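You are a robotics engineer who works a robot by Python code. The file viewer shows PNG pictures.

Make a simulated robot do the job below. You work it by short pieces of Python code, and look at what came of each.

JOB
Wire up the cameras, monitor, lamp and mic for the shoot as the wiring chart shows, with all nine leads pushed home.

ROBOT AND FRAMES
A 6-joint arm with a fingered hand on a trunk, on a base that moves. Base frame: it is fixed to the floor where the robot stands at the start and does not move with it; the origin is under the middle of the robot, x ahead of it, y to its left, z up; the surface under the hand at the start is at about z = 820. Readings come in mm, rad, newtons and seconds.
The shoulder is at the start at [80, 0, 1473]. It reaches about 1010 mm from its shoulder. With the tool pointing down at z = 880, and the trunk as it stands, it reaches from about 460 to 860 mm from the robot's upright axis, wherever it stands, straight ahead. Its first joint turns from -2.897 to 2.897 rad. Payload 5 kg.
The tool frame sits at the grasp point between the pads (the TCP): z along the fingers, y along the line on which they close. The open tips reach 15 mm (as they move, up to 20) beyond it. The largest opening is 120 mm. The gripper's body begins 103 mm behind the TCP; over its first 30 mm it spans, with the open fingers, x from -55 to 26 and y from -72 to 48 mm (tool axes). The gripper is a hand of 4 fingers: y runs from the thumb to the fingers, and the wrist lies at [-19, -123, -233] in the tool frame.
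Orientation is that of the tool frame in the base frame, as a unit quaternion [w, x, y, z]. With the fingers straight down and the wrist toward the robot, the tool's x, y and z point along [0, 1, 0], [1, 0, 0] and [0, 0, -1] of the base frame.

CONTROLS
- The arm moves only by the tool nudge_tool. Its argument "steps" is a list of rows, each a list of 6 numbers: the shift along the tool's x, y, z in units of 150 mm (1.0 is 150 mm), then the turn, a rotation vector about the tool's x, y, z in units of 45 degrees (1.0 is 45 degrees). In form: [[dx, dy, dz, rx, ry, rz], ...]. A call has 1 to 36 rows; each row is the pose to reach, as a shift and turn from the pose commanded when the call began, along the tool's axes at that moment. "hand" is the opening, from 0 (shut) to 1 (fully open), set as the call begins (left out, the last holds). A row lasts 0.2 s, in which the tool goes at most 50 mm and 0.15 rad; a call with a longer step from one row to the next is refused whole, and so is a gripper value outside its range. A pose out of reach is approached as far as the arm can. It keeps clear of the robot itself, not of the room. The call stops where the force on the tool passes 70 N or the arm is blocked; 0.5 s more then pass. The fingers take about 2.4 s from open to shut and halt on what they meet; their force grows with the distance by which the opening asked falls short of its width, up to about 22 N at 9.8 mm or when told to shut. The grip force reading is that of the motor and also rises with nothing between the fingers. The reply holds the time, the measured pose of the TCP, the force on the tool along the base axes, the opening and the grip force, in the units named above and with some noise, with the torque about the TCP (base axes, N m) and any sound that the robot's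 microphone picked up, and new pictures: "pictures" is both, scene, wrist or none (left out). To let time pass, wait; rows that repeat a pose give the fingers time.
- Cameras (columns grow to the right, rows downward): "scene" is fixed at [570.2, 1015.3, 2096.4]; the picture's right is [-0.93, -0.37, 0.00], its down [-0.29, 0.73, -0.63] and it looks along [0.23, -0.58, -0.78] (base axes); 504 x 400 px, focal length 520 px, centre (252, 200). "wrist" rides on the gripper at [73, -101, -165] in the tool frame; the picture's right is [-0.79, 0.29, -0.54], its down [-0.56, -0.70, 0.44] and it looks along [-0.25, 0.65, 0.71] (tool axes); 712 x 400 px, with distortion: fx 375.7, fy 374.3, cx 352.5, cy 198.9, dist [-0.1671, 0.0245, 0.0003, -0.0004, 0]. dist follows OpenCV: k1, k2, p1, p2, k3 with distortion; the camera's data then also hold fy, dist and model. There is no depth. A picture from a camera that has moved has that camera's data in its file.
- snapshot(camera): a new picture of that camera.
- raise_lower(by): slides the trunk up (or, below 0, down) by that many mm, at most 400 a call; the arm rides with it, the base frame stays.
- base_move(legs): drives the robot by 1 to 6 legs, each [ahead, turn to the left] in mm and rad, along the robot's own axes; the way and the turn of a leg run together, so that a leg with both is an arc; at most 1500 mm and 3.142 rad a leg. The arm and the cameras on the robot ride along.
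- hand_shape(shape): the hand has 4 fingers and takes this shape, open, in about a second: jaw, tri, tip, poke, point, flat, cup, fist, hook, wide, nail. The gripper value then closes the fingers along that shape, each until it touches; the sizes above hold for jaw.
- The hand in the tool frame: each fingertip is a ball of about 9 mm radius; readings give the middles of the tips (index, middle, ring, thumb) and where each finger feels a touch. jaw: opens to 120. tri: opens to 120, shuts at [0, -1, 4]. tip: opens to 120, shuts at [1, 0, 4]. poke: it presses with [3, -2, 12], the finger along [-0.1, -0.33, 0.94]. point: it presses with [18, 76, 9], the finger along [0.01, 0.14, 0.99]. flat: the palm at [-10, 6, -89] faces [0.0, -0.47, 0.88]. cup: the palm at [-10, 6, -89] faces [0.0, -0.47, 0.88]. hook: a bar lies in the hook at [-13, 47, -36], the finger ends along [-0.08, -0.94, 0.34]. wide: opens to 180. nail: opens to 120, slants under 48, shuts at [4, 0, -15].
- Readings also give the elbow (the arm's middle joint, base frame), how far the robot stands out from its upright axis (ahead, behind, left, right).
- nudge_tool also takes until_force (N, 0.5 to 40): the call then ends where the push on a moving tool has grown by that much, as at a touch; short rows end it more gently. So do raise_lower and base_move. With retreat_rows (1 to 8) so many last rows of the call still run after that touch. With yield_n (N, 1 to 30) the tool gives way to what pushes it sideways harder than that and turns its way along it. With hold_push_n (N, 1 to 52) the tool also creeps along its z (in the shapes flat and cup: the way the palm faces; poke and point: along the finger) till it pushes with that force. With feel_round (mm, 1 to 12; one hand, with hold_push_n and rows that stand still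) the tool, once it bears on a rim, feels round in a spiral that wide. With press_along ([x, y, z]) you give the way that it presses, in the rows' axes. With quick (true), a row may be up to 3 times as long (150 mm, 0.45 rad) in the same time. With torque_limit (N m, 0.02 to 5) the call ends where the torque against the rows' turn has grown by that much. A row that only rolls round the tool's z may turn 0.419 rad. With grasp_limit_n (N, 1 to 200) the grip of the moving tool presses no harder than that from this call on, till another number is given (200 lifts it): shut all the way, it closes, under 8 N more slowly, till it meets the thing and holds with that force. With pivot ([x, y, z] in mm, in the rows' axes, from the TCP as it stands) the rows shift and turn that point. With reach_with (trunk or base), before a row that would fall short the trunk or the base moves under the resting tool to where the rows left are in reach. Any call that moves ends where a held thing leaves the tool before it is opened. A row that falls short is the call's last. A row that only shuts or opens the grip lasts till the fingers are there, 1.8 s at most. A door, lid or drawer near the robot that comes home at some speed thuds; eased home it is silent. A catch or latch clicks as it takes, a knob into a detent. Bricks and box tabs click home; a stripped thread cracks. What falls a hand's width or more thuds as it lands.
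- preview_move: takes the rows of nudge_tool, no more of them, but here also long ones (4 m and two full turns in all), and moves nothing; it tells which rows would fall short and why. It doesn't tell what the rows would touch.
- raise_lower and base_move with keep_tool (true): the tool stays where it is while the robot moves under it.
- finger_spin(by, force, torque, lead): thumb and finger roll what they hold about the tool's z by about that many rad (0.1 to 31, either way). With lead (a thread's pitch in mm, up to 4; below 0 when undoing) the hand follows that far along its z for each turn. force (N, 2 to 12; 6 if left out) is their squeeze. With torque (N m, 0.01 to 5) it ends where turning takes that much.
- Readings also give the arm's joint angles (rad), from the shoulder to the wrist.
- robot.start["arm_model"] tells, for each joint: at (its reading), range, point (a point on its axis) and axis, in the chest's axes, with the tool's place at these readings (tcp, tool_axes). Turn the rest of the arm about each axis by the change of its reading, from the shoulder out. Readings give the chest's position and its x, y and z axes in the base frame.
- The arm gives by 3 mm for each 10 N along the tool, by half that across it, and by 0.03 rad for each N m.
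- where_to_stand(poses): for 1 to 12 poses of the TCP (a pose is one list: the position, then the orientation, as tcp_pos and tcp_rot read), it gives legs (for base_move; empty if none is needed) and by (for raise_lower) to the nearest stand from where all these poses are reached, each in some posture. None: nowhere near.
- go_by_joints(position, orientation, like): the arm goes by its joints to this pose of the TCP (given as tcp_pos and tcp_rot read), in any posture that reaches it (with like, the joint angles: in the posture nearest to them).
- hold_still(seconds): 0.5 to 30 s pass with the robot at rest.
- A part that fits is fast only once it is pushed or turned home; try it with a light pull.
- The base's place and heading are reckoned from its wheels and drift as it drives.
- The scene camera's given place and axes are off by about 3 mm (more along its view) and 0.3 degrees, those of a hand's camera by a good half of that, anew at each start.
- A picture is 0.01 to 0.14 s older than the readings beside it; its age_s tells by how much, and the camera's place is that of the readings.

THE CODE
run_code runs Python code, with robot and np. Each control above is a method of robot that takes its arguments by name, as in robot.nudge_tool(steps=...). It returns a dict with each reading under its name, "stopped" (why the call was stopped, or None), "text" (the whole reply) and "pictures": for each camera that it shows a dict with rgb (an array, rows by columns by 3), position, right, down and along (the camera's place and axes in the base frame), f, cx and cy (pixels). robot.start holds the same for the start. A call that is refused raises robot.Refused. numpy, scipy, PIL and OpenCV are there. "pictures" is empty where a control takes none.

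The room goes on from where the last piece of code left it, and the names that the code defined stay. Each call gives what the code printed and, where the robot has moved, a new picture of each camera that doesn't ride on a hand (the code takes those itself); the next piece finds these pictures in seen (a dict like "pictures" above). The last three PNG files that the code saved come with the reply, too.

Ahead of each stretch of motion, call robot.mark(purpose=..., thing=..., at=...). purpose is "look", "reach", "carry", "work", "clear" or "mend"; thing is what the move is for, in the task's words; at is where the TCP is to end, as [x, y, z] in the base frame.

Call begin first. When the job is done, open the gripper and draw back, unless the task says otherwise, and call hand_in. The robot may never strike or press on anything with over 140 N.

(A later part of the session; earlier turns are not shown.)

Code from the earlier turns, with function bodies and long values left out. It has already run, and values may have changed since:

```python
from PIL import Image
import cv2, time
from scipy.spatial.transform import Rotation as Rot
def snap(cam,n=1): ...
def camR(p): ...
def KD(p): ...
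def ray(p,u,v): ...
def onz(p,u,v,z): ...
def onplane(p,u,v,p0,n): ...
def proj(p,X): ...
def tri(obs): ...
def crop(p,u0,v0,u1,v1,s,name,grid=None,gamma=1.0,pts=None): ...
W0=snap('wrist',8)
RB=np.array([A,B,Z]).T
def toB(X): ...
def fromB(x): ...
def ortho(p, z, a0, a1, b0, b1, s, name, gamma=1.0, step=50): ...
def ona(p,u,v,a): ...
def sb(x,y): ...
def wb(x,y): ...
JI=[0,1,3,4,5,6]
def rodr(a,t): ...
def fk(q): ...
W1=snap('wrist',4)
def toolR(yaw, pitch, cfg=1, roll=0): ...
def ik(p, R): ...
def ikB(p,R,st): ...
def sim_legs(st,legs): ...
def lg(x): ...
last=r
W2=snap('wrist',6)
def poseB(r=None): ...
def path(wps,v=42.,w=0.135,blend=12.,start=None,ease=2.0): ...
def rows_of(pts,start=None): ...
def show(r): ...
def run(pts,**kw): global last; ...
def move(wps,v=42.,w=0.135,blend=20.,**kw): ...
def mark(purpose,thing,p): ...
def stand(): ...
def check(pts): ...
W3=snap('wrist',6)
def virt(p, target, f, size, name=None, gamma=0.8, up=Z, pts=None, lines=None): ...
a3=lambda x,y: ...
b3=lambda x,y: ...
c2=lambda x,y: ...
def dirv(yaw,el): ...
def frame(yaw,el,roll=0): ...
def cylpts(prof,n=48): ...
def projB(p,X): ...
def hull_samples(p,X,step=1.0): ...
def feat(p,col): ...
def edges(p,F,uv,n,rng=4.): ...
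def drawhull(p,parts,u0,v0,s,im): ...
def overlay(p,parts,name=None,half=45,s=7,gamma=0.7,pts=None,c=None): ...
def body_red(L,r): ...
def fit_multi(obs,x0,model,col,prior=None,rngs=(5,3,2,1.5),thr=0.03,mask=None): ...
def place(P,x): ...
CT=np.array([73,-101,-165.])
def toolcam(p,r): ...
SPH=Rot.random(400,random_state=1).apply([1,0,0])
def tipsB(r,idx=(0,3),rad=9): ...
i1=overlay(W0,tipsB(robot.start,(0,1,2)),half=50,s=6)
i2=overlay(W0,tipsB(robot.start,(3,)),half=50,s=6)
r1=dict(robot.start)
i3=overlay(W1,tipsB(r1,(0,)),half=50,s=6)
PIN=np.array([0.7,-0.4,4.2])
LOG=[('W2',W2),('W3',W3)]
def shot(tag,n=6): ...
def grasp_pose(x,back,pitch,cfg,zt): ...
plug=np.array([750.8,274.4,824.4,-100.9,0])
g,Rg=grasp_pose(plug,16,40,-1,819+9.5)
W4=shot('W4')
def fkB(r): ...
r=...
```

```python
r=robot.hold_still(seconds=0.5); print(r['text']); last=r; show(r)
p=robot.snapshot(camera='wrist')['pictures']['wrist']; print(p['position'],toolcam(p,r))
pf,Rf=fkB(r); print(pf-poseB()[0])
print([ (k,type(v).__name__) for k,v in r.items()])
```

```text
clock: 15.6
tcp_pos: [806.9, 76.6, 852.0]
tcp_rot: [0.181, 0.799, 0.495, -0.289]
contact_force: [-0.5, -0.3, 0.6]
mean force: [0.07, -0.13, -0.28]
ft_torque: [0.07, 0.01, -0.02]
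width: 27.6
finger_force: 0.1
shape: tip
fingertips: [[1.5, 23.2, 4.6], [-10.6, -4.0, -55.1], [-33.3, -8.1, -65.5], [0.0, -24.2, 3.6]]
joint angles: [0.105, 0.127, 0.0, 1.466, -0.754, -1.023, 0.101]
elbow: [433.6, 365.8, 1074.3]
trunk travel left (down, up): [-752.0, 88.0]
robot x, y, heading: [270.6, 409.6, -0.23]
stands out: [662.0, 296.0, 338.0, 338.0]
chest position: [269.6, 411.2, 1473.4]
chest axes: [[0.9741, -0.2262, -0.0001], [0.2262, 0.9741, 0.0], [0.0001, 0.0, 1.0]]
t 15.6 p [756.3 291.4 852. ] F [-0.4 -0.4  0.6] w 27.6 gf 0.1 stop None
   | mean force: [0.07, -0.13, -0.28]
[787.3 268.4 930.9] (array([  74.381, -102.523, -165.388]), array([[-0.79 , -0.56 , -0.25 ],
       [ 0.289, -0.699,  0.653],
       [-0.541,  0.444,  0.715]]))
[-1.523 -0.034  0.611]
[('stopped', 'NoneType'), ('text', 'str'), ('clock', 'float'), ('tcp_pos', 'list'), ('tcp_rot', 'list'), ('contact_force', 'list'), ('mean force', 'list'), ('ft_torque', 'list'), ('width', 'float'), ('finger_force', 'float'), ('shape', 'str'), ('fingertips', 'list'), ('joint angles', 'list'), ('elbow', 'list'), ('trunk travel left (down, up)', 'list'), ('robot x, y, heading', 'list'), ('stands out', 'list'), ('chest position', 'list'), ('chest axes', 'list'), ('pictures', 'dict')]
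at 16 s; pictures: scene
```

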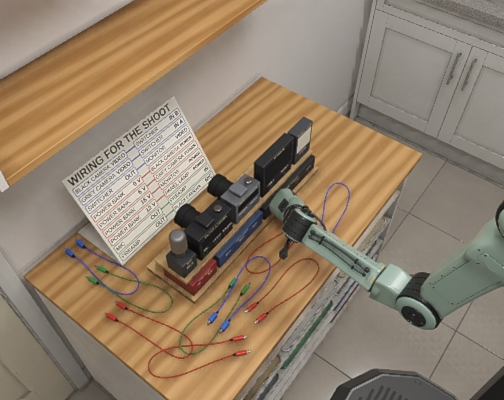

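```python
W5=shot('W5')
g4=cv2.cvtColor(W4['f32'],cv2.COLOR_RGB2GRAY); g5=cv2.cvtColor(W5['f32'],cv2.COLOR_RGB2GRAY)
for sl in [np.s_[90:180,300:410],np.s_[230:380,230:310]]: print(cv2.phaseCorrelate(np.ascontiguousarray(g4[sl]),np.ascontiguousarray(g5[sl])))
print(W0['position'],W1['position'])
W2['r']=dict(tcp_pos=[860.1,-77.7,1187.4],tcp_rot=[-0.001,0.784,0.621,0.001])
W0['r']=robot.start; W1['r']=dict(tcp_pos=[684.4,-342.3,1187.1],tcp_rot=[0.0,0.708,0.707,0.0])
L_=[toolcam(W,W['r']) for W in (W0,W1,W2,W3,W4,W5)]
for t,R in L_: print(t,Rot.from_matrix(L_[0][1].T@R).as_rotvec())
HE_t=np.mean([t for t,R in L_],0); HE_R=Rot.from_matrix([R for t,R in L_]).mean().as_matrix(); print(HE_t,HE_R)
```

```text
((0.07598427198850999, -0.396940262112075), 0.989638756690202)
((0.3665229848538729, -0.4754216801455726), 0.9921568705240885)
[ 584.9 -269.2 1353.8] [ 584.7 -269.1 1353.9]
[  72.959  -99.703 -166.9  ] [0. 0. 0.]
[  73.059  -99.803 -166.8  ] [-0.     0.001  0.   ]
[  72.293 -103.034 -164.564] [ 0.001  0.002 -0.002]
[  74.266 -101.052 -165.577] [0.002 0.002 0.003]
[  72.361 -102.372 -163.849] [ 0.001  0.002 -0.   ]
[  74.381 -102.523 -165.388] [ 0.001 -0.001  0.   ]
[  73.22  -101.415 -165.513] [[-0.79  -0.56  -0.251]
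 [ 0.288 -0.7    0.654]
 [-0.542  0.444  0.714]]
at 16 s; pictures: none, as the robot has not moved
```

```python
HE_R0=HE_R.copy(); HE_t0=HE_t.copy()
def tpose(W):
    # tool pose (base frame) for a picture: reading, rotation averaged with the camera's axes
    if 'tp' not in W:
        r=W['r']; w,x,y,z=r['tcp_rot']; R1=Rot.from_quat([x,y,z,w]).as_matrix(); R2=camR(W)@HE_R0.T
        W['tp']=(np.array(r['tcp_pos'],float),Rot.from_matrix([R1,R2]).mean().as_matrix()); W['given']=(np.array(W['position']),camR(W))
    return W['tp']
def fix(W,t=None,Rc=None):
    p,R=tpose(W); t=HE_t if t is None else t; Rc=HE_R if Rc is None else Rc
    W['position']=p+R@t; M=R@Rc; W['right'],W['down'],W['along']=M.T; return W
def shot(tag,n=6):
    p=snap('wrist',n); p['r']=last; fix(p); LOG.append((tag,p)); return p
for W in (W0,W1,W2,W3,W4,W5): fix(W)
m=lambda x:place(body_red(28,5.55),x[:5])
for x0 in [(750.8,274.4,824.4,-101,0),(711.5,282,824.3,-101,0)]:
    for obs in ([W2,W3],[W2,W3,W5],[W3,W5]):
        x,e,D=fit_multi(obs,x0,m,'red'); print(x,e)
    for W in (W2,W3,W4,W5):
        x,e,D=fit_multi([W],x0[:2]+x0[3:4],lambda x:m([x[0],x[1],824.5,x[2],0]),'red'); print('   single',x,e)
overlay(W5,[place(body_red(28,5.55),plug)]+tipsB(last),'b.png',half=70,s=6);
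```

```text
[ 751.123  272.106  824.006 -101.822    1.16 ] 0.11940573157124881
[ 751.178  272.284  823.855 -101.328    0.874] 0.18579256404812575
[ 751.024  272.346  823.995 -101.019    0.533] 0.11182200465813986
   single [ 752.282  276.344 -101.032] 0.14322057165652902
   single [ 750.574  272.73  -100.525] 0.07698163787805681
   single [ 750.705  274.043 -100.587] 0.12041688912067879
   single [ 750.783  273.809 -100.464] 0.076241509585567
[ 711.486  279.529  823.932 -102.618    2.229] 0.1422655903379586
[ 711.14   279.796  824.433 -102.619    2.831] 0.1658649194748143
[ 711.055  280.238  824.669 -102.13     2.199] 0.1480530082474177
   single [ 713.15   284.337 -100.908] 0.18126943191926861
   single [ 711.037  280.52  -100.674] 0.10669454557224325
   single [ 711.16   280.905 -101.082] 0.13382982811207494
   single [ 711.194  280.445 -100.954] 0.14012030280585014
at 16 s; pictures: b.png
```

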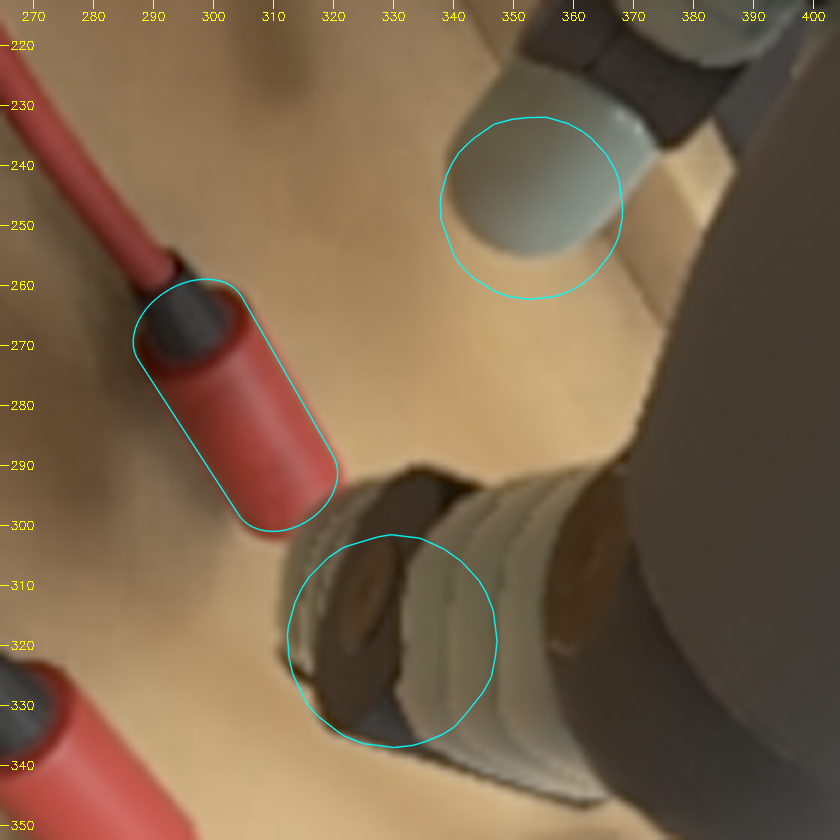

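```python
plug=np.array([749.6,272.0,824.3,-100.7,0])
g,Rg=grasp_pose(plug,16,40,-1,819+9)
p0,_=poseB()
pts=[(np.r_[g[:2],z],Rg) for z in (846,841,837,834,832,830,828,826,824)]
r=run(pts,until_force=2.0); print(g, r['text'])
W6=shot('W6'); overlay(W6,[place(body_red(28,5.55),plug)]+tipsB(last),'b.png',half=70,s=6);
```

```text
t 17.4 p [753.3 288.6 835.6] F [0.8 1.1 0.8] w 27.8 gf 0.0 stop stopped in row 6: the force on the tool changed by as much as was asked; the commanded pose now lies on the row's line, as far along as the tool got
   | touch: [[4.9, 26.4, 15.9], -, -, -]
   | stopped in row 6: the force on the tool changed by as much as was asked; the commanded pose now lies on the row's line, as far along as the tool got
[753.365 289.773 831.667] clock: 17.4
tcp_pos: [803.2, 74.7, 835.6]
tcp_rot: [0.178, 0.798, 0.496, -0.291]
contact_force: [1.1, 0.8, 0.8]
ft_torque: [-0.02, 0.0, 0.02]
width: 27.8
finger_force: 0.0
shape: tip
fingertips: [[1.0, 23.9, 5.4], [-10.6, -4.0, -55.1], [-33.3, -8.1, -65.5], [0.0, -24.2, 3.6]]
touch: [[4.9, 26.4, 15.9], -, -, -]
joint angles: [0.11, 0.127, 0.0, 1.419, -0.766, -0.993, 0.127]
elbow: [434.3, 363.2, 1073.4]
joints allow a turn about the tool's z of: [1.222, -2.094]
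trunk travel left (down, up): [-752.0, 88.0]
robot x, y, heading: [270.6, 409.6, -0.23]
stands out: [659.0, 296.0, 338.0, 338.0]
chest position: [269.5, 411.2, 1473.4]
chest axes: [[0.9741, -0.2262, -0.0001], [0.2262, 0.9741, 0.0], [0.0, -0.0001, 1.0]]
stopped in row 6: the force on the tool changed by as much as was asked; the commanded pose now lies on the row's line, as far along as the tool got
at 17 s; pictures: scene, b.png
```

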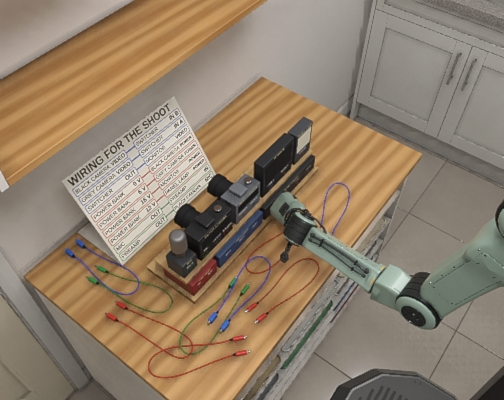

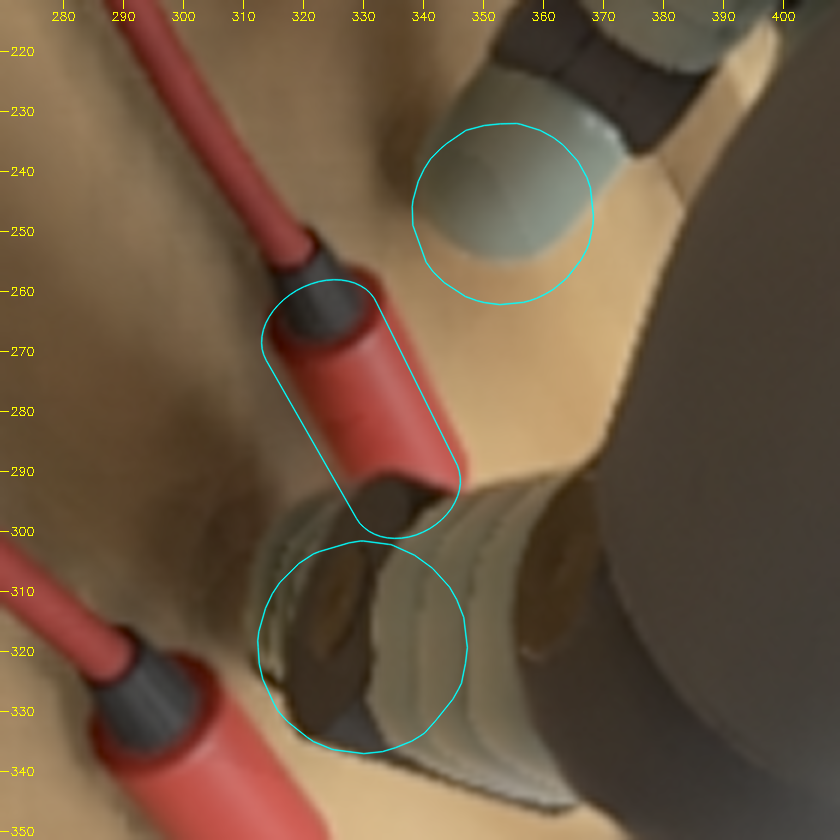

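```python
def still(n=1,**kw):
    global last
    r=robot.nudge_tool(steps=[[0,0,0,0,0,0]]*n,**kw); last=r; show(r); return r
r=still(1,hand=0.0); print(r['fingertips'])
W7=shot('W7'); overlay(W7,[place(body_red(28,5.55),plug)]+tipsB(last),'b.png',half=70,s=6);
```

```text
t 19.1 p [753.1 290.2 838.5] F [0.6 0.1 5.8] w 2.0 gf 5.0 stop None
   | mean force: [0.62, -0.53, 3.1]
[[3.9, 3.6, 3.6], [-11.4, -5.4, -62.4], [-32.7, -8.3, -71.9], [-3.9, -5.7, 1.0]]
at 19 s; pictures: scene, b.png
```

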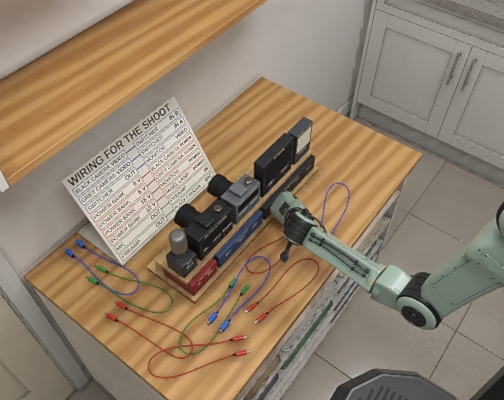

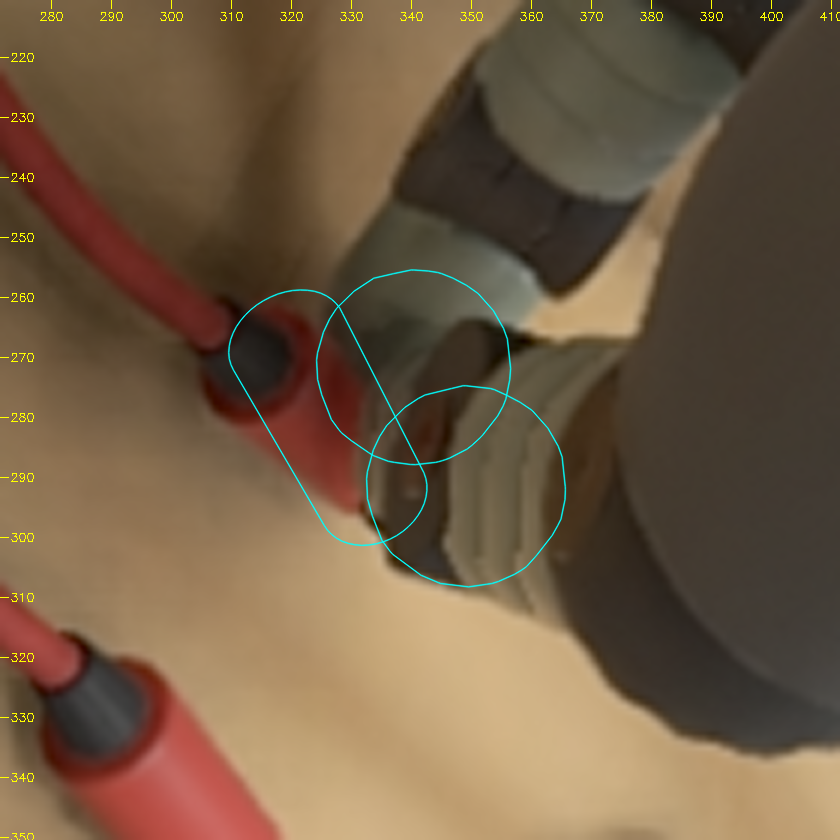

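```python
p0,R0=poseB()
mark('mend','red lead, first plug',p0+[0,0,30])
r=move([(p0+[0,0,30],toolR(-97,25,-1))],v=25,blend=10,hand=0.2)
r=robot.hand_shape(shape='nail'); last=r; print(r['text'])
W8=shot('W8'); S8=snap('scene',6)
crop(W8,0,0,712,400,2,'a.png',gamma=0.75)
```

```text
t 20.2 p [751.3 290.2 865.1] F [ 0.2 -0.2 -0.9] w 22.8 gf 0.1 stop None
clock: 21.1
tcp_pos: [801.0, 77.1, 864.9]
tcp_rot: [0.118, 0.812, 0.541, -0.182]
contact_force: [-2.6, 1.1, -0.4]
ft_torque: [0.0, 0.01, 0.04]
width: 112.7
finger_force: 0.1
shape: nail
fingertips: [[0.1, 64.8, 4.1], [-10.6, -5.0, -55.8], [-33.5, -9.4, -66.2], [0.0, -68.6, 2.8]]
touch: [[5.7, 72.4, 1.2], -, -, -]
joint angles: [0.251, 0.096, 0.0, 1.628, -0.339, -1.042, -0.166]
elbow: [417.5, 359.1, 1071.7]
trunk travel left (down, up): [-752.0, 88.0]
robot x, y, heading: [270.6, 409.6, -0.23]
stands out: [668.0, 296.0, 338.0, 338.0]
chest position: [270.4, 411.1, 1472.7]
chest axes: [[0.9741, -0.2262, 0.0003], [0.2262, 0.9741, 0.0], [-0.0003, 0.0001, 1.0]]
at 22 s; pictures: scene, a.png
```

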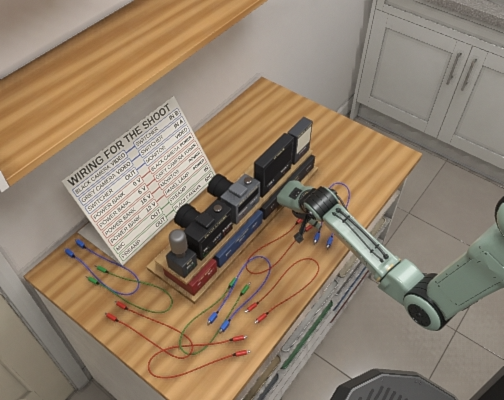

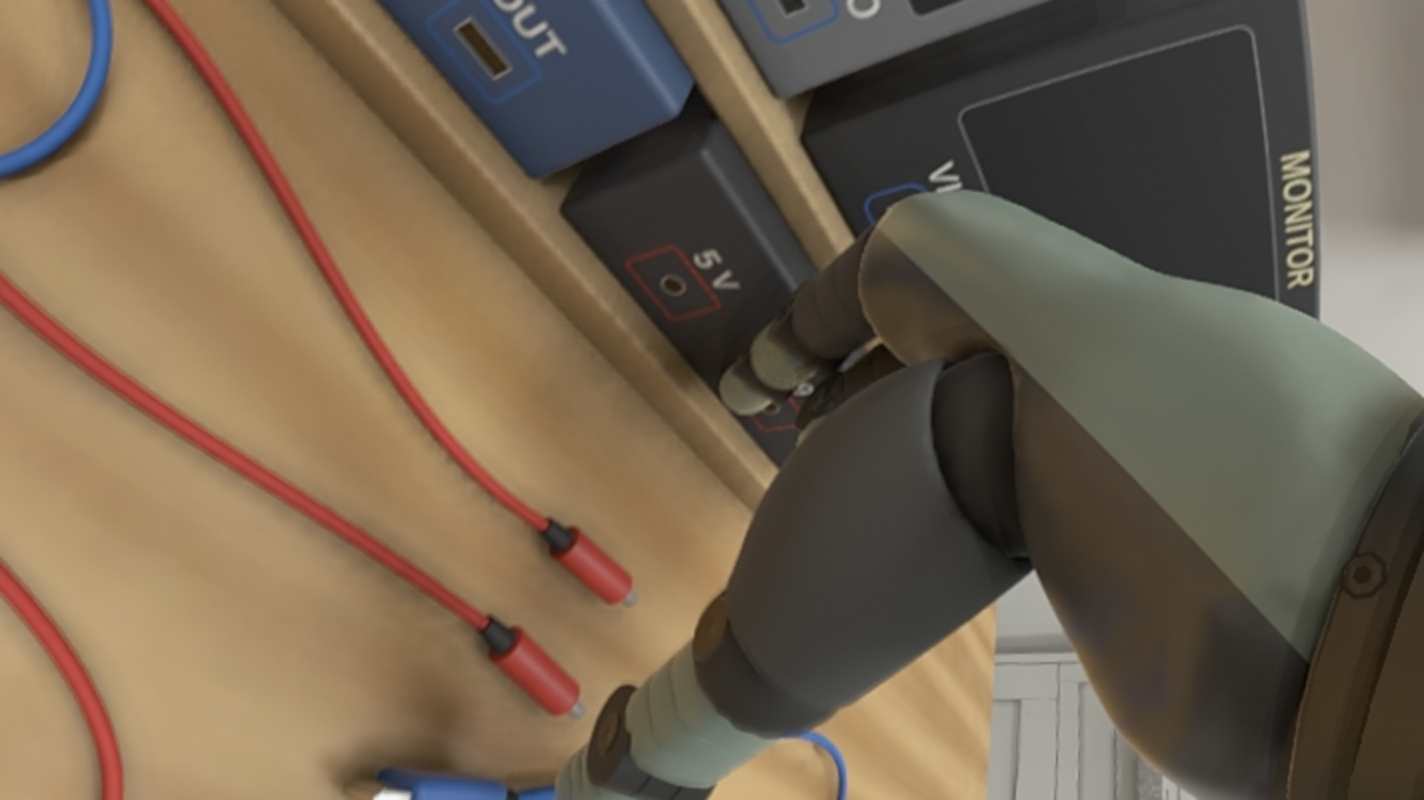

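```python
r=still(1,hand=0.2); print(r['fingertips'])
W9=shot('W9'); S9=snap('scene',6)
crop(W9,0,0,712,400,2,'a.png',gamma=0.75)
overlay(W9,tipsB(last),'b.png',half=70,s=6);
x,e,D=fit_multi([W8],(750,272,-100),lambda x:m([x[0],x[1],824.5,x[2],0]),'red',rngs=(8,5,3,2)); print('   single',x,e)
```

```text
t 24.0 p [751.3 290.1 865.4] F [0.5 0.  0. ] w 25.2 gf 0.0 stop None
   | mean force: [-0.39, 0.24, 0.11]
[[4.4, 21.0, -14.3], [-10.6, -5.0, -55.8], [-33.5, -9.4, -66.2], [3.0, -22.2, -16.0]]
   single [749.89  273.995 -93.07 ] 0.13132607803905688
at 24 s; pictures: scene, a.png, b.png
```

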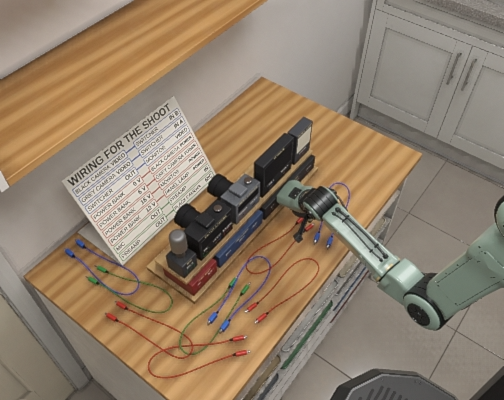

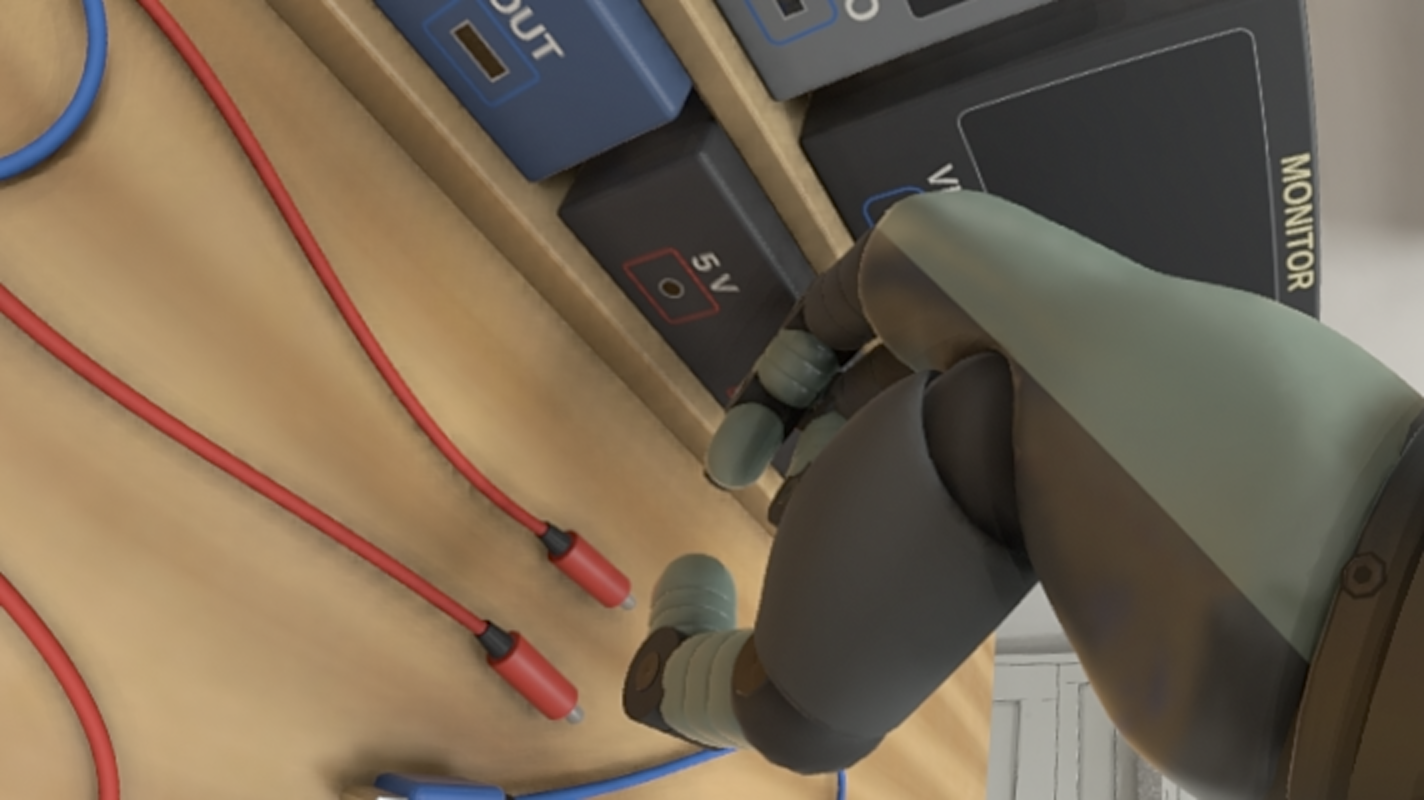

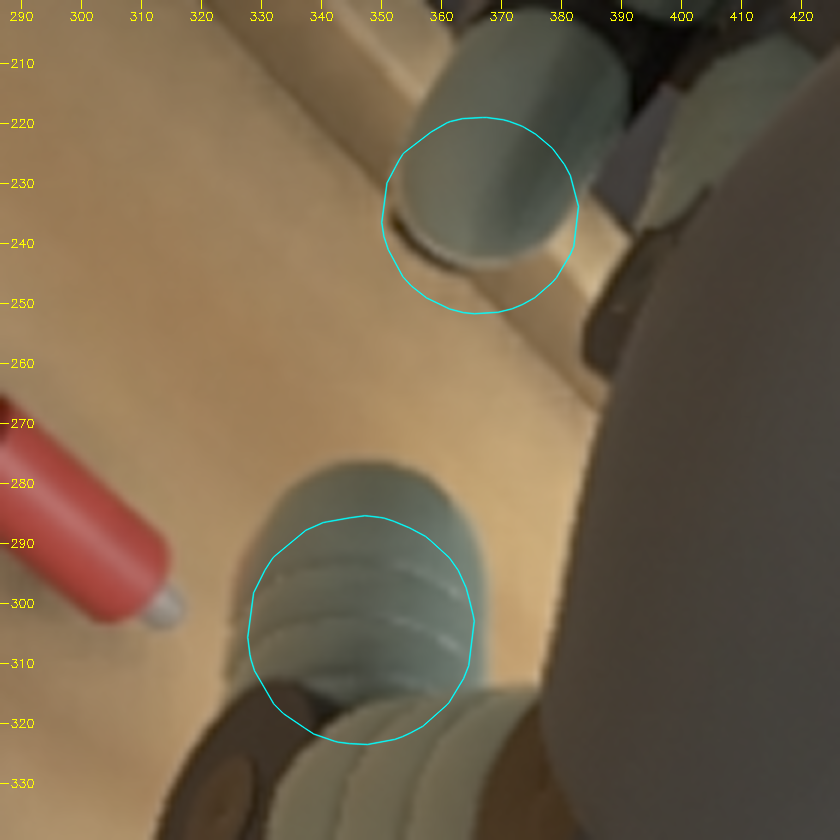

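```python
HE_t=HE_t0+3.6*HE_R0[:,1]-0.4*HE_R0[:,0]
for t,W in LOG: fix(W)
for W in (W8,W9):
    x,e,D=fit_multi([W],(748,272,-93),lambda x:m([x[0],x[1],825.5,x[2],0]),'red',rngs=(8,5,3,2)); print('   single',x,e)
plug=np.array([x[0],x[1],825.5,x[2],0])
for obs in ([W2,W3],[W2,W3,W5,W9],[W3,W5,W9]):
    x,e,D=fit_multi(obs,(709,279,825,-101,0),m,'red'); print(x,e)
crop(W9,330,190,410,270,12,'a.png',gamma=0.55)
PIN=np.array([3.7,-0.6,-15.2])
g,Rg=grasp_pose(plug,19,40,-1,820.2+10)
print(g)
mark('reach','red lead, first plug',g)
pts=path([(g+[0,0,16],Rg)],v=20,w=0.1,blend=10)+[(g+[0,0,z],Rg) for z in (11,7,4,2,0,-2,-4,-6)]
r=run(pts,until_force=3.0); print(r['fingertips'])
W10=shot('W10'); overlay(W10,[place(body_red(28,5.55),plug)]+tipsB(last),'b.png',half=70,s=6);
```

```text
single [746.049 273.928 -92.849] 0.19879037895754553
   single [745.642 273.524 -93.034] 0.0973163200968622
[ 708.843  276.846  823.464 -102.675    2.289] 0.17100509380575662
[ 707.659  279.866  825.169 -101.95     1.677] 0.4530435359498149
[ 707.44   280.623  825.576 -101.349    0.671] 0.380354769464709
[746.58  279.878 820.934]
t 26.8 p [747.3 280.  825.7] F [ 1.3 -0.4  1.5] w 24.6 gf 0.0 stop stopped in row 9: the force on the tool changed by as much as was asked; the commanded pose now lies on the row's line, as far along as the tool got
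   | touch: [-, -, -, [6.9, -37.0, -13.7]]
   | stopped in row 9: the force on the tool changed by as much as was asked; the commanded pose now lies on the row's line, as far along as the tool got
[[4.4, 21.0, -14.3], [-10.6, -5.0, -55.8], [-33.5, -9.4, -66.2], [2.2, -21.1, -15.6]]
at 27 s; pictures: scene, a.png, b.png
```

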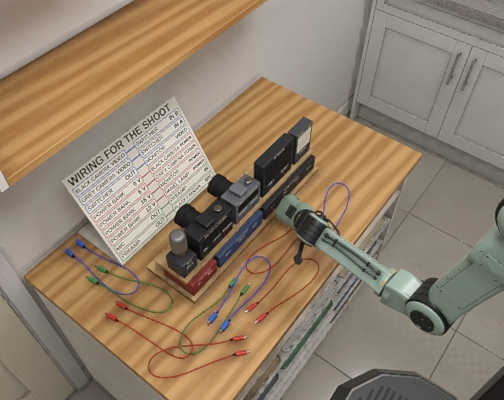

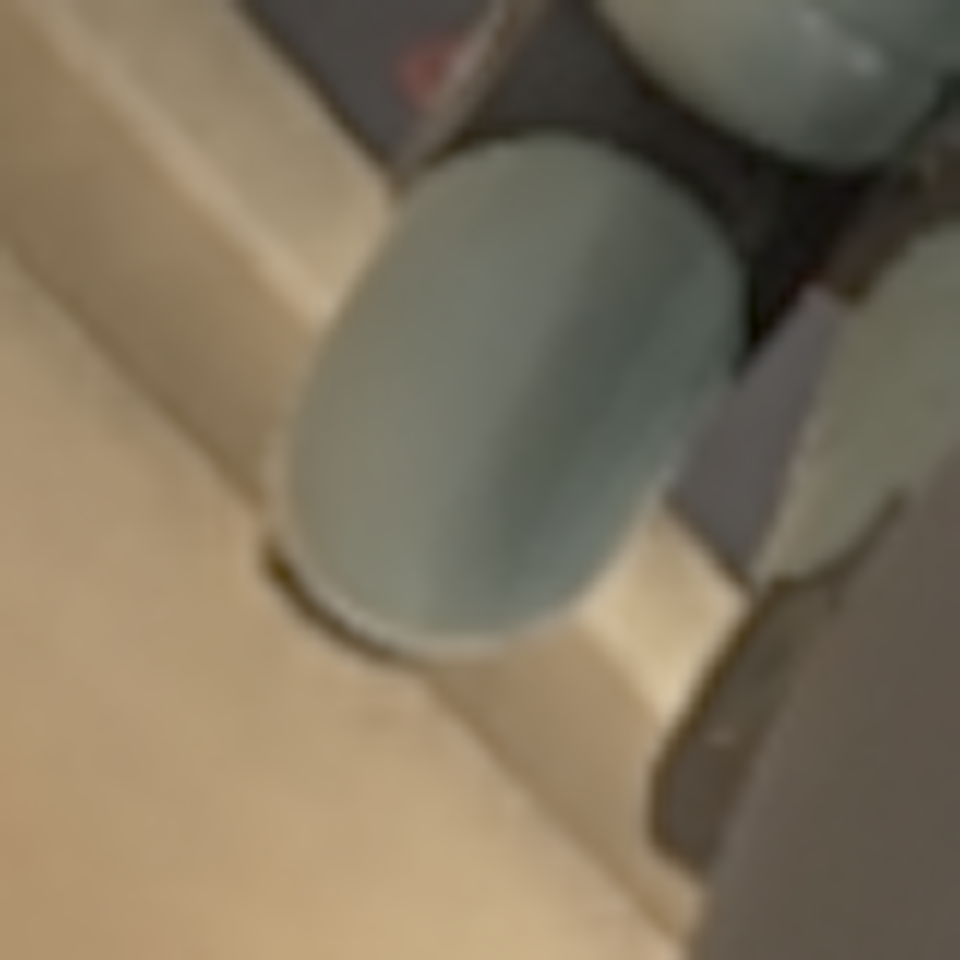

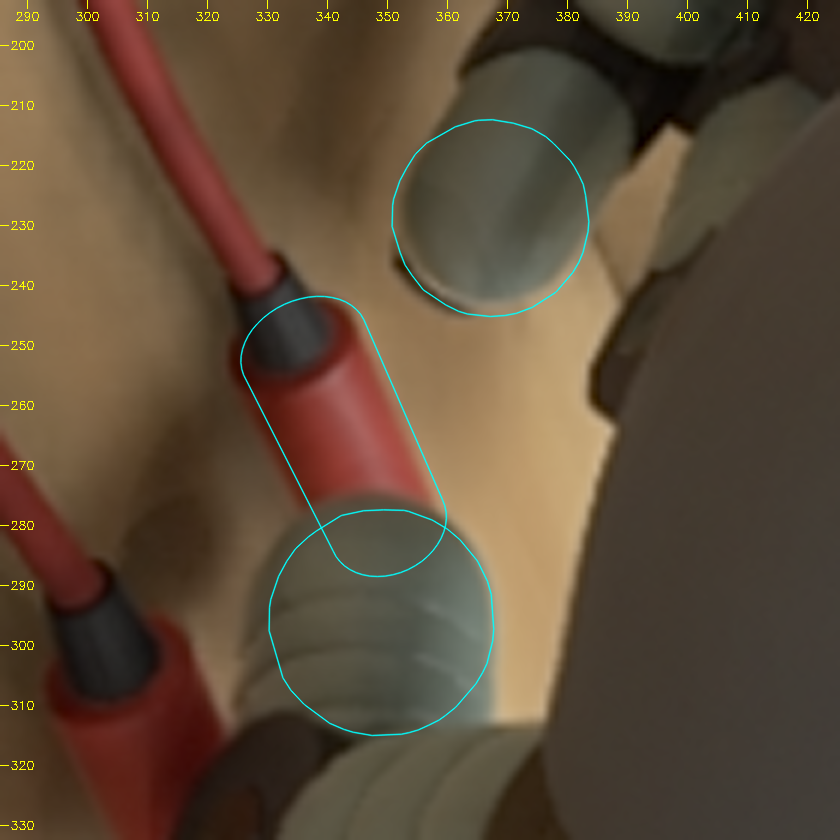

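```python
p0,R0=poseB()
pts=[(p0+[3,0,0.5],R0),(p0+[4.5,0,-1],R0)]+[(p0+[4.5,0,z],R0) for z in (-3,-5,-7,-9)]
r=run(pts,until_force=3.0); print(r['fingertips'])
W11=shot('W11'); overlay(W11,[place(body_red(28,5.55),plug)]+tipsB(last),'b.png',half=70,s=6);
def touches(r=None):
    r=r or last; p,R=poseB(r)
    return [None if (t is None or isinstance(t,str)) else (p+R@np.array(t)).round(1) for t in r.get('touch',[])]
print(r.get('touch')); 
try: print(touches())
except Exception as e: print(e)
```

```text
t 28.5 p [752.3 279.4 825.9] F [ 1.1 -0.4  0.9] w 24.9 gf 0.1 stop stopped in row 5: the force on the tool changed by as much as was asked; the commanded pose now lies on the row's line, as far along as the tool got
   | touch: [-, -, -, [7.2, -41.3, -13.9]]
   | stopped in row 5: the force on the tool changed by as much as was asked; the commanded pose now lies on the row's line, as far along as the tool got
[[4.4, 21.0, -14.3], [-10.6, -5.0, -55.8], [-33.5, -9.4, -66.2], [3.1, -21.8, -15.5]]
[None, None, None, [7.2, -41.3, -13.9]]
[None, None, None, array([711.9, 296.1, 831.9])]
at 29 s; pictures: scene, b.png
```

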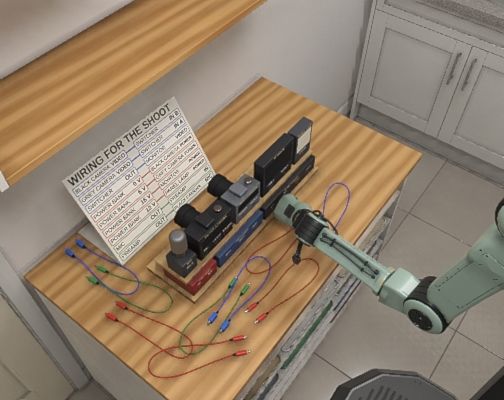

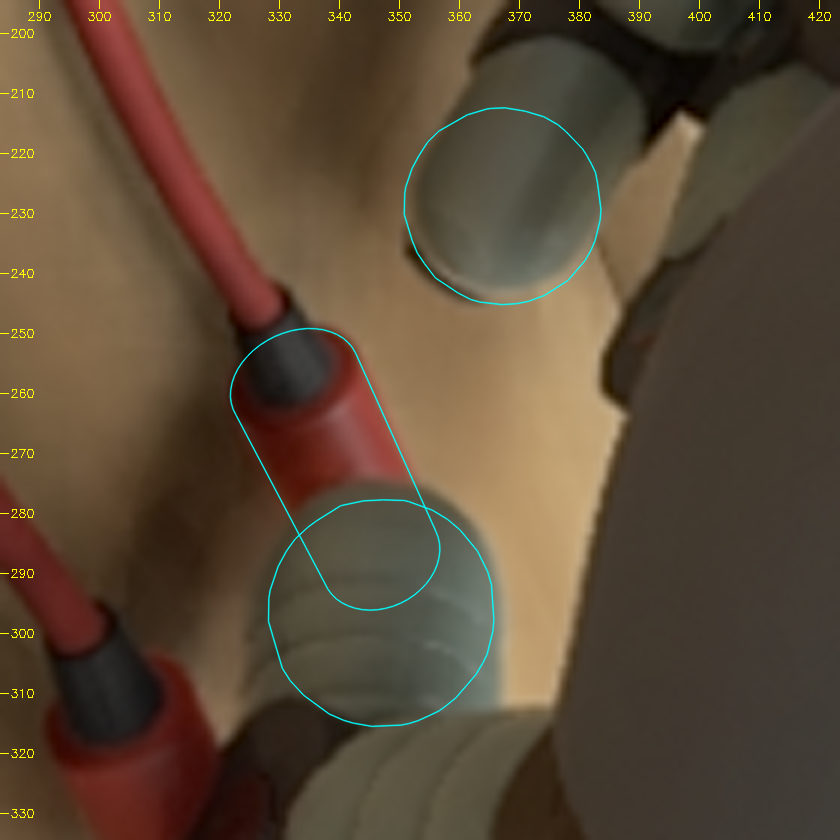

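```python
p0,R0=poseB()
pts=[(p0+[4,0,0.5],R0),(p0+[8,0,0],R0),(p0+[10.5,0,-1.5],R0)]+[(p0+[11,0,z],R0) for z in (-3.5,-5.5,-7.5,-9.5)]
r=run(pts,until_force=3.0); print(r['fingertips'],touches())
W12=shot('W12'); overlay(W12,[place(body_red(28,5.55),plug)]+tipsB(last),'b.png',half=70,s=6);
```

```text
t 29.6 p [753.9 277.7 827.1] F [-1.7 -0.5 -0.1] w 23.1 gf 0.0 stop stopped in row 3: the force on the tool changed by as much as was asked; the commanded pose now lies on the row's line, as far along as the tool got
   | touch: [[5.4, 66.9, -46.9], -, -, -]
   | stopped in row 3: the force on the tool changed by as much as was asked; the commanded pose now lies on the row's line, as far along as the tool got
[[4.4, 21.0, -14.3], [-10.6, -5.0, -55.8], [-33.5, -9.4, -66.2], [3.1, -21.8, -15.5]] [array([822.4, 308.5, 859.8]), None, None, None]
at 30 s; pictures: scene, b.png
```

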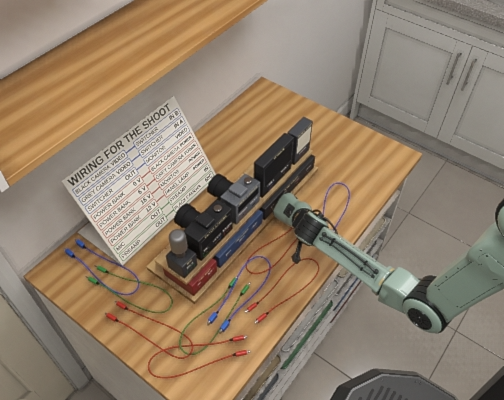

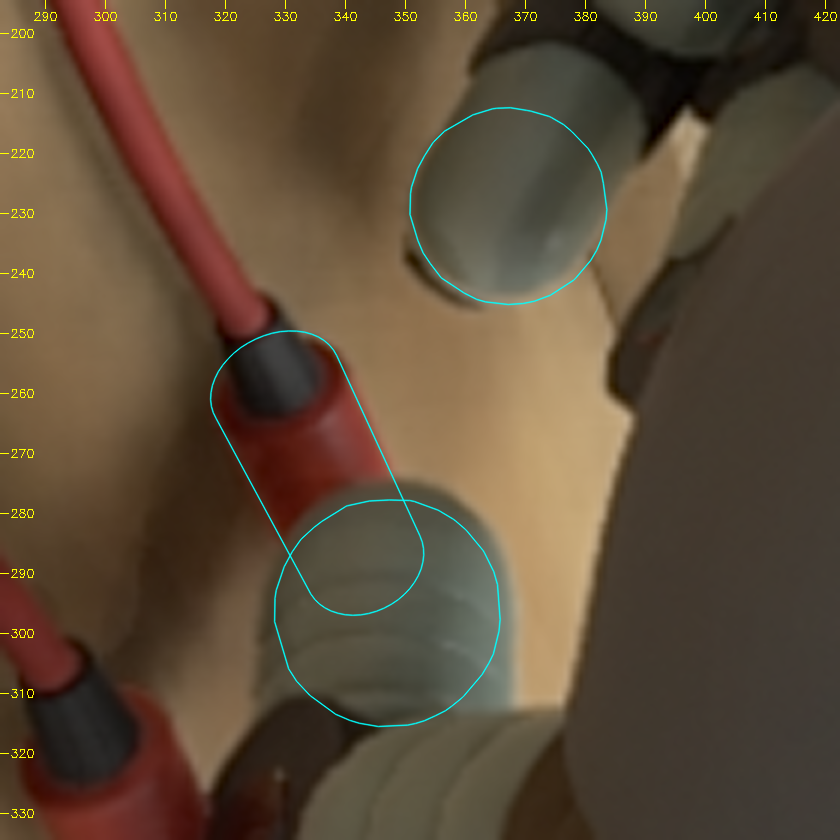

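```python
p0,R0=poseB()
plugF=np.array([707.0,280.5,825.5,-101,0])
g,Rg=grasp_pose(plugF,19,40,-1,820.2+10)
mark('mend','red lead, front plug',g)
r=move([(p0+[-4,0,16],R0),(g+[-3,0,24],Rg),(g+[-4,0,14],Rg)],v=20,w=0.1,blend=10)
W13=shot('W13')
x,e,D=fit_multi([W13],(707,280.5,-101),lambda x:m([x[0],x[1],825.5,x[2],0]),'red',rngs=(6,4,3,2)); print('   single',x,e)
overlay(W13,[m([x[0],x[1],825.5,x[2],0])]+tipsB(last),'b.png',half=70,s=6);
```

```text
t 31.2 p [706.1 290.3 835.6] F [ 0.2 -1.1  0. ] w 24.3 gf 0.2 stop None
   single [ 706.319  284.587 -100.481] 0.26253835164572925
at 31 s; pictures: scene, b.png
```

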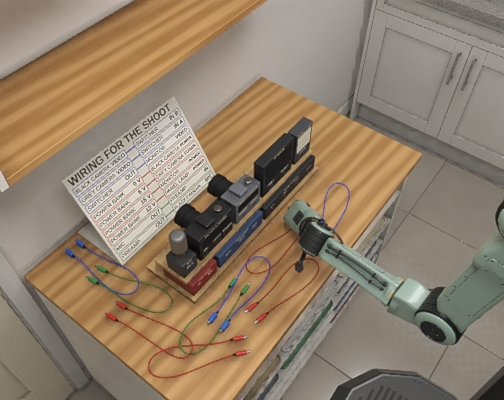

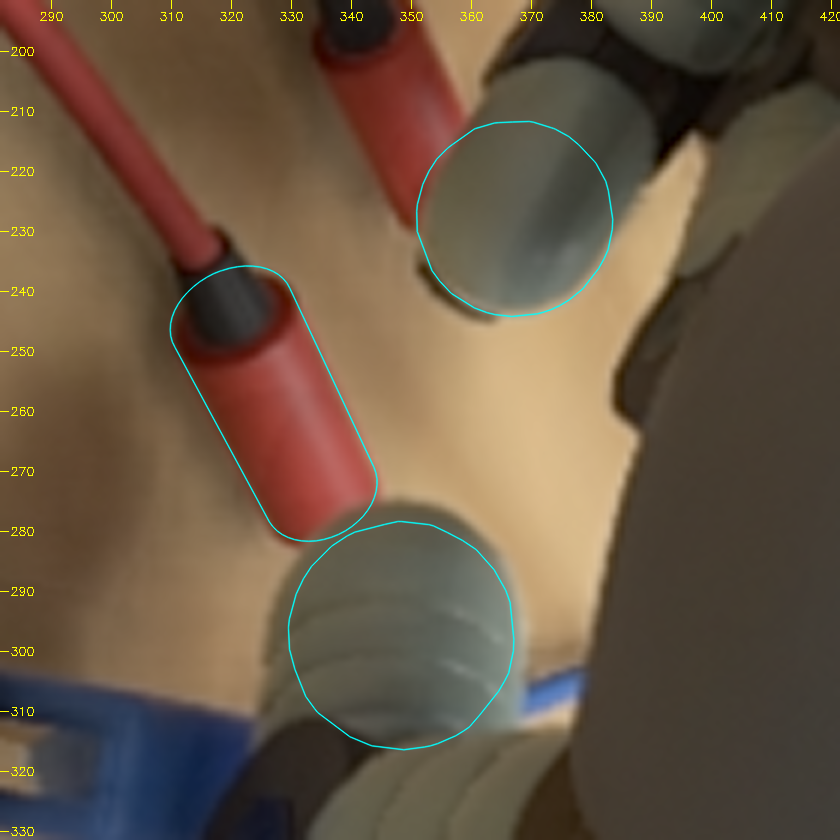

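```python
HE_t=HE_t0+np.array([-0.4,-5.0,-0.4])
for t,W in LOG: fix(W)
for obs in ([W2,W3],[W2,W3,W5,W9],[W3,W5,W9]):
    x,e,D=fit_multi(obs,(706,280,824.5,-101,0),m,'red'); print(x,e)
S26=np.array([[np.cos(a)*np.cos(b),np.sin(a)*np.cos(b),np.sin(b)] for a in np.arange(16)*np.pi/8 for b in np.arange(-3,4)*np.pi/8]+[[0,0,1],[0,0,-1]])
def rbox(x0,x1,w,h,r):
    c=np.array([(x0+x1)/2,0,0]); hs=np.array([(x1-x0)/2-r,w/2-r,h/2-r]); out=[]
    for sx in (-1,1):
        for sy in (-1,1):
            for sz in (-1,1):
                s_=np.array([sx,sy,sz]); out.append(c+s_*hs+r*S26[(S26*s_>=-1e-6).all(1)])
    return np.concatenate(out)
ims=[]
for x0 in [(630,314,100,26,21,11),(668,320,102,26,21,11)]:
    mb=lambda x:place(rbox(-x[3],0,x[4],x[5],2.0),[x[0],x[1],819.5+x[4]/2,x[2],0,90])
    x,e,D=fit_multi([W3],x0,mb,'blue',rngs=(12,8,5,3,2),thr=0.04); print(x,e)
    ims.append(overlay(W3,[mb(x)],half=45,s=7))
Image.fromarray(np.concatenate(ims,1)).save('a.png')
crop(W13,0,0,712,400,2,'b.png',gamma=0.75);
```

```text
[ 706.589  280.104  824.42  -102.927    2.568] 0.1813611099694823
[ 705.849  281.29   825.39  -102.478    2.505] 0.38654897391381826
[ 705.723  281.746  825.629 -101.838    1.496] 0.2877628628743694
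[627.2   316.562 104.382  20.931  22.111  11.175] 0.14819488645441772
[666.58  323.299 104.423  25.732  16.304  11.623] 0.3911060483633242
at 31 s; pictures: a.png, b.png
```

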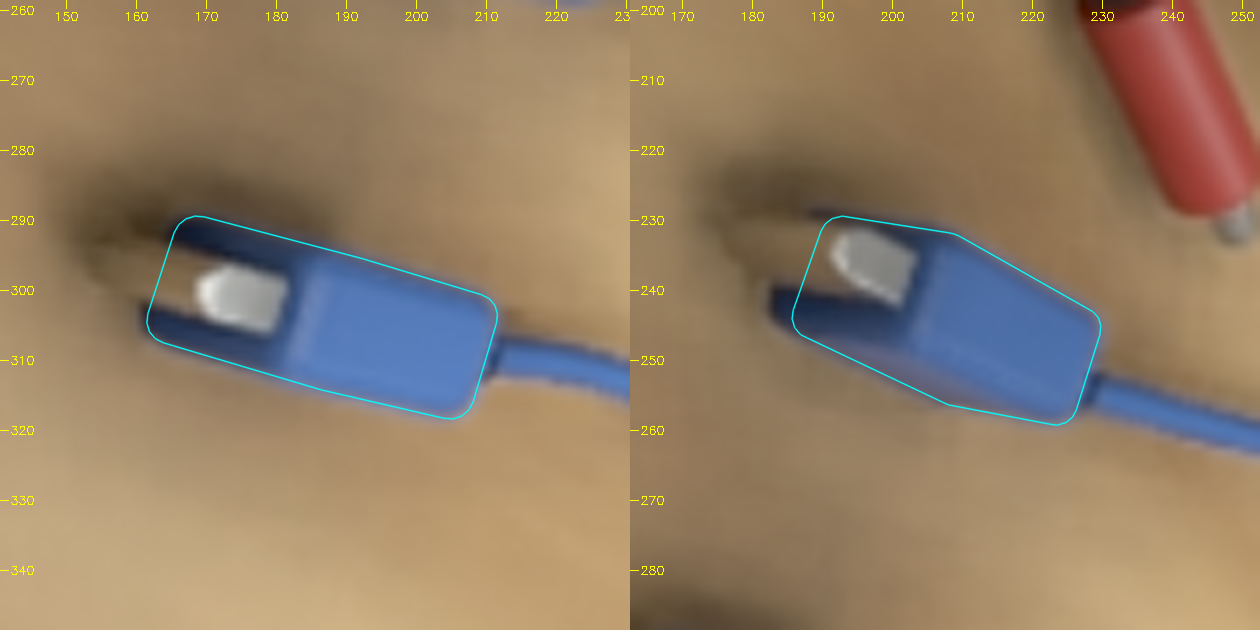

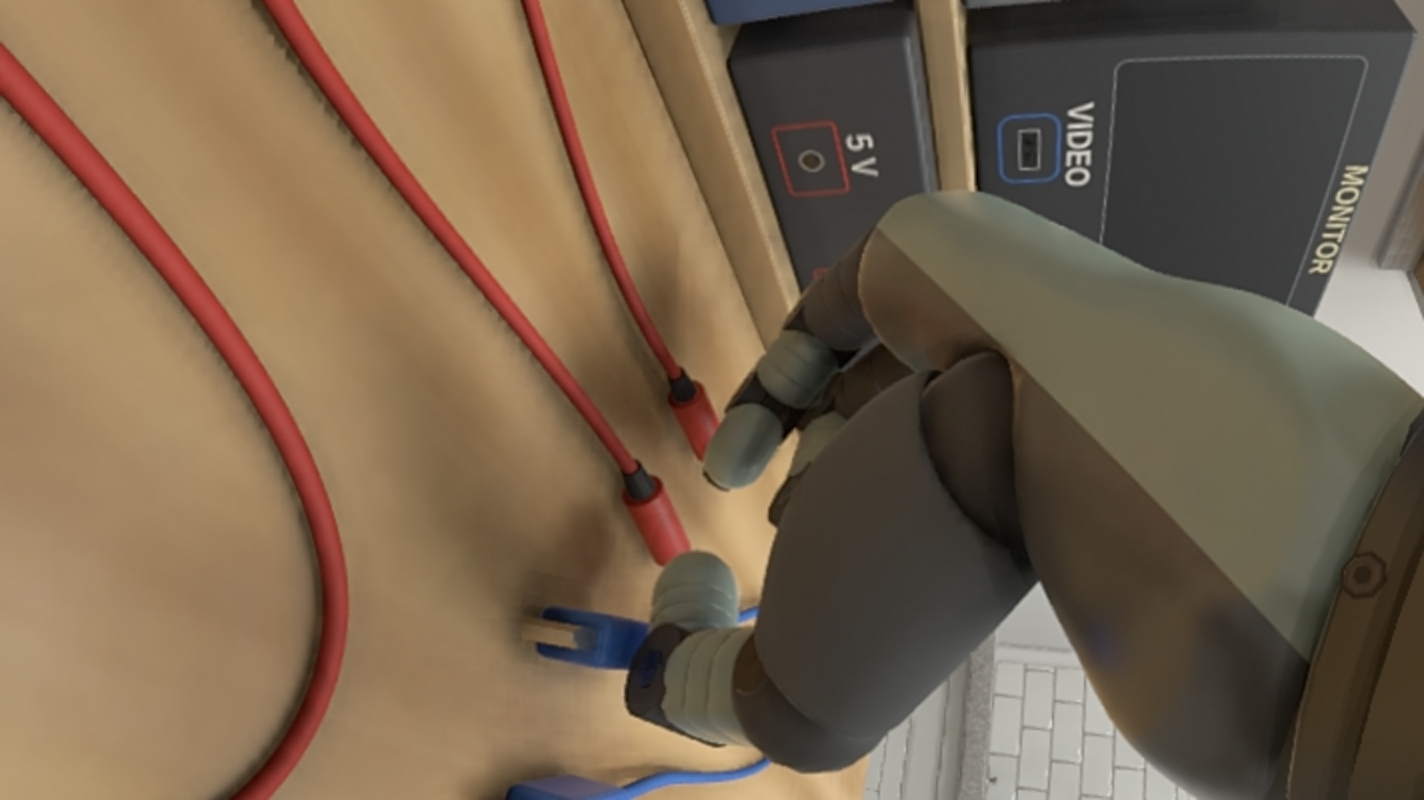

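```python
def left(yaw): return dirv(yaw+90,0)
TZ=820.2
p0,R0=poseB()
pb_=np.array([627.2,317,830,104.4])
Rg=toolR(104.4,22)
c=pb_[:3]-14*dirv(104.4,0)-19.5*left(104.4); c[2]=TZ+19   # index centre in the gap
IDX=np.array([1,39,4.5])
g=c-Rg@IDX
mark('reach','blue lead, first plug',g)
pts=path([(p0+[0,0,45],R0),(g+[0,0,55],toolR(104.4,10)),(g+[0,0,30],Rg)],v=30,w=0.13,blend=15); check(pts)
r=run(pts,hand=0.5); print(r['fingertips'])
W14=shot('W14'); crop(W14,0,0,712,400,2,'a.png',gamma=0.75);
ims=[];BX=[]
for x0 in [(627,318,104.4,26,20,11,820),(666.5,322,104,26,20,11,820)]:
    mb=lambda x:place(rbox(-x[3],0,x[4],x[5],2.0),[x[0],x[1],x[6]+x[4]/2,x[2],0,90])
    x,e,D=fit_multi([W3,W14],x0,mb,'blue',rngs=(8,5,3,2),thr=0.04); print(x,e); BX.append(x)
    ims.append(np.concatenate([overlay(W3,[mb(x)],half=40,s=7),overlay(W14,[mb(x)]+tipsB(last),half=40,s=7,c=projB(W14,mb(x)).mean(0))],1))
Image.fromarray(np.concatenate(ims,0)).save('b.png')
```

```text
n 13 qmin [ 0.11 -0.07  1.58 -0.75 -1.65 -0.85] qmax [ 0.86  0.11  1.94  0.74 -1.02  0.09] nan 0 maxstep 0.2
t 34.3 p [611.8 295.1 872.3] F [ 0.2 -0.2 -0.5] w 60.0 gf 0.1 stop None
[[0.5, 39.5, -5.5], [-10.6, -5.0, -55.8], [-33.5, -9.4, -66.2], [1.1, -40.8, -7.2]]
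[626.523 318.769 104.27   27.914  17.429  11.303 819.951] 0.3136935554739706
[664.841 327.996 104.426  27.757  18.121  11.101 819.693] 0.27952660434411053
at 34 s; pictures: scene, a.png, b.png
```

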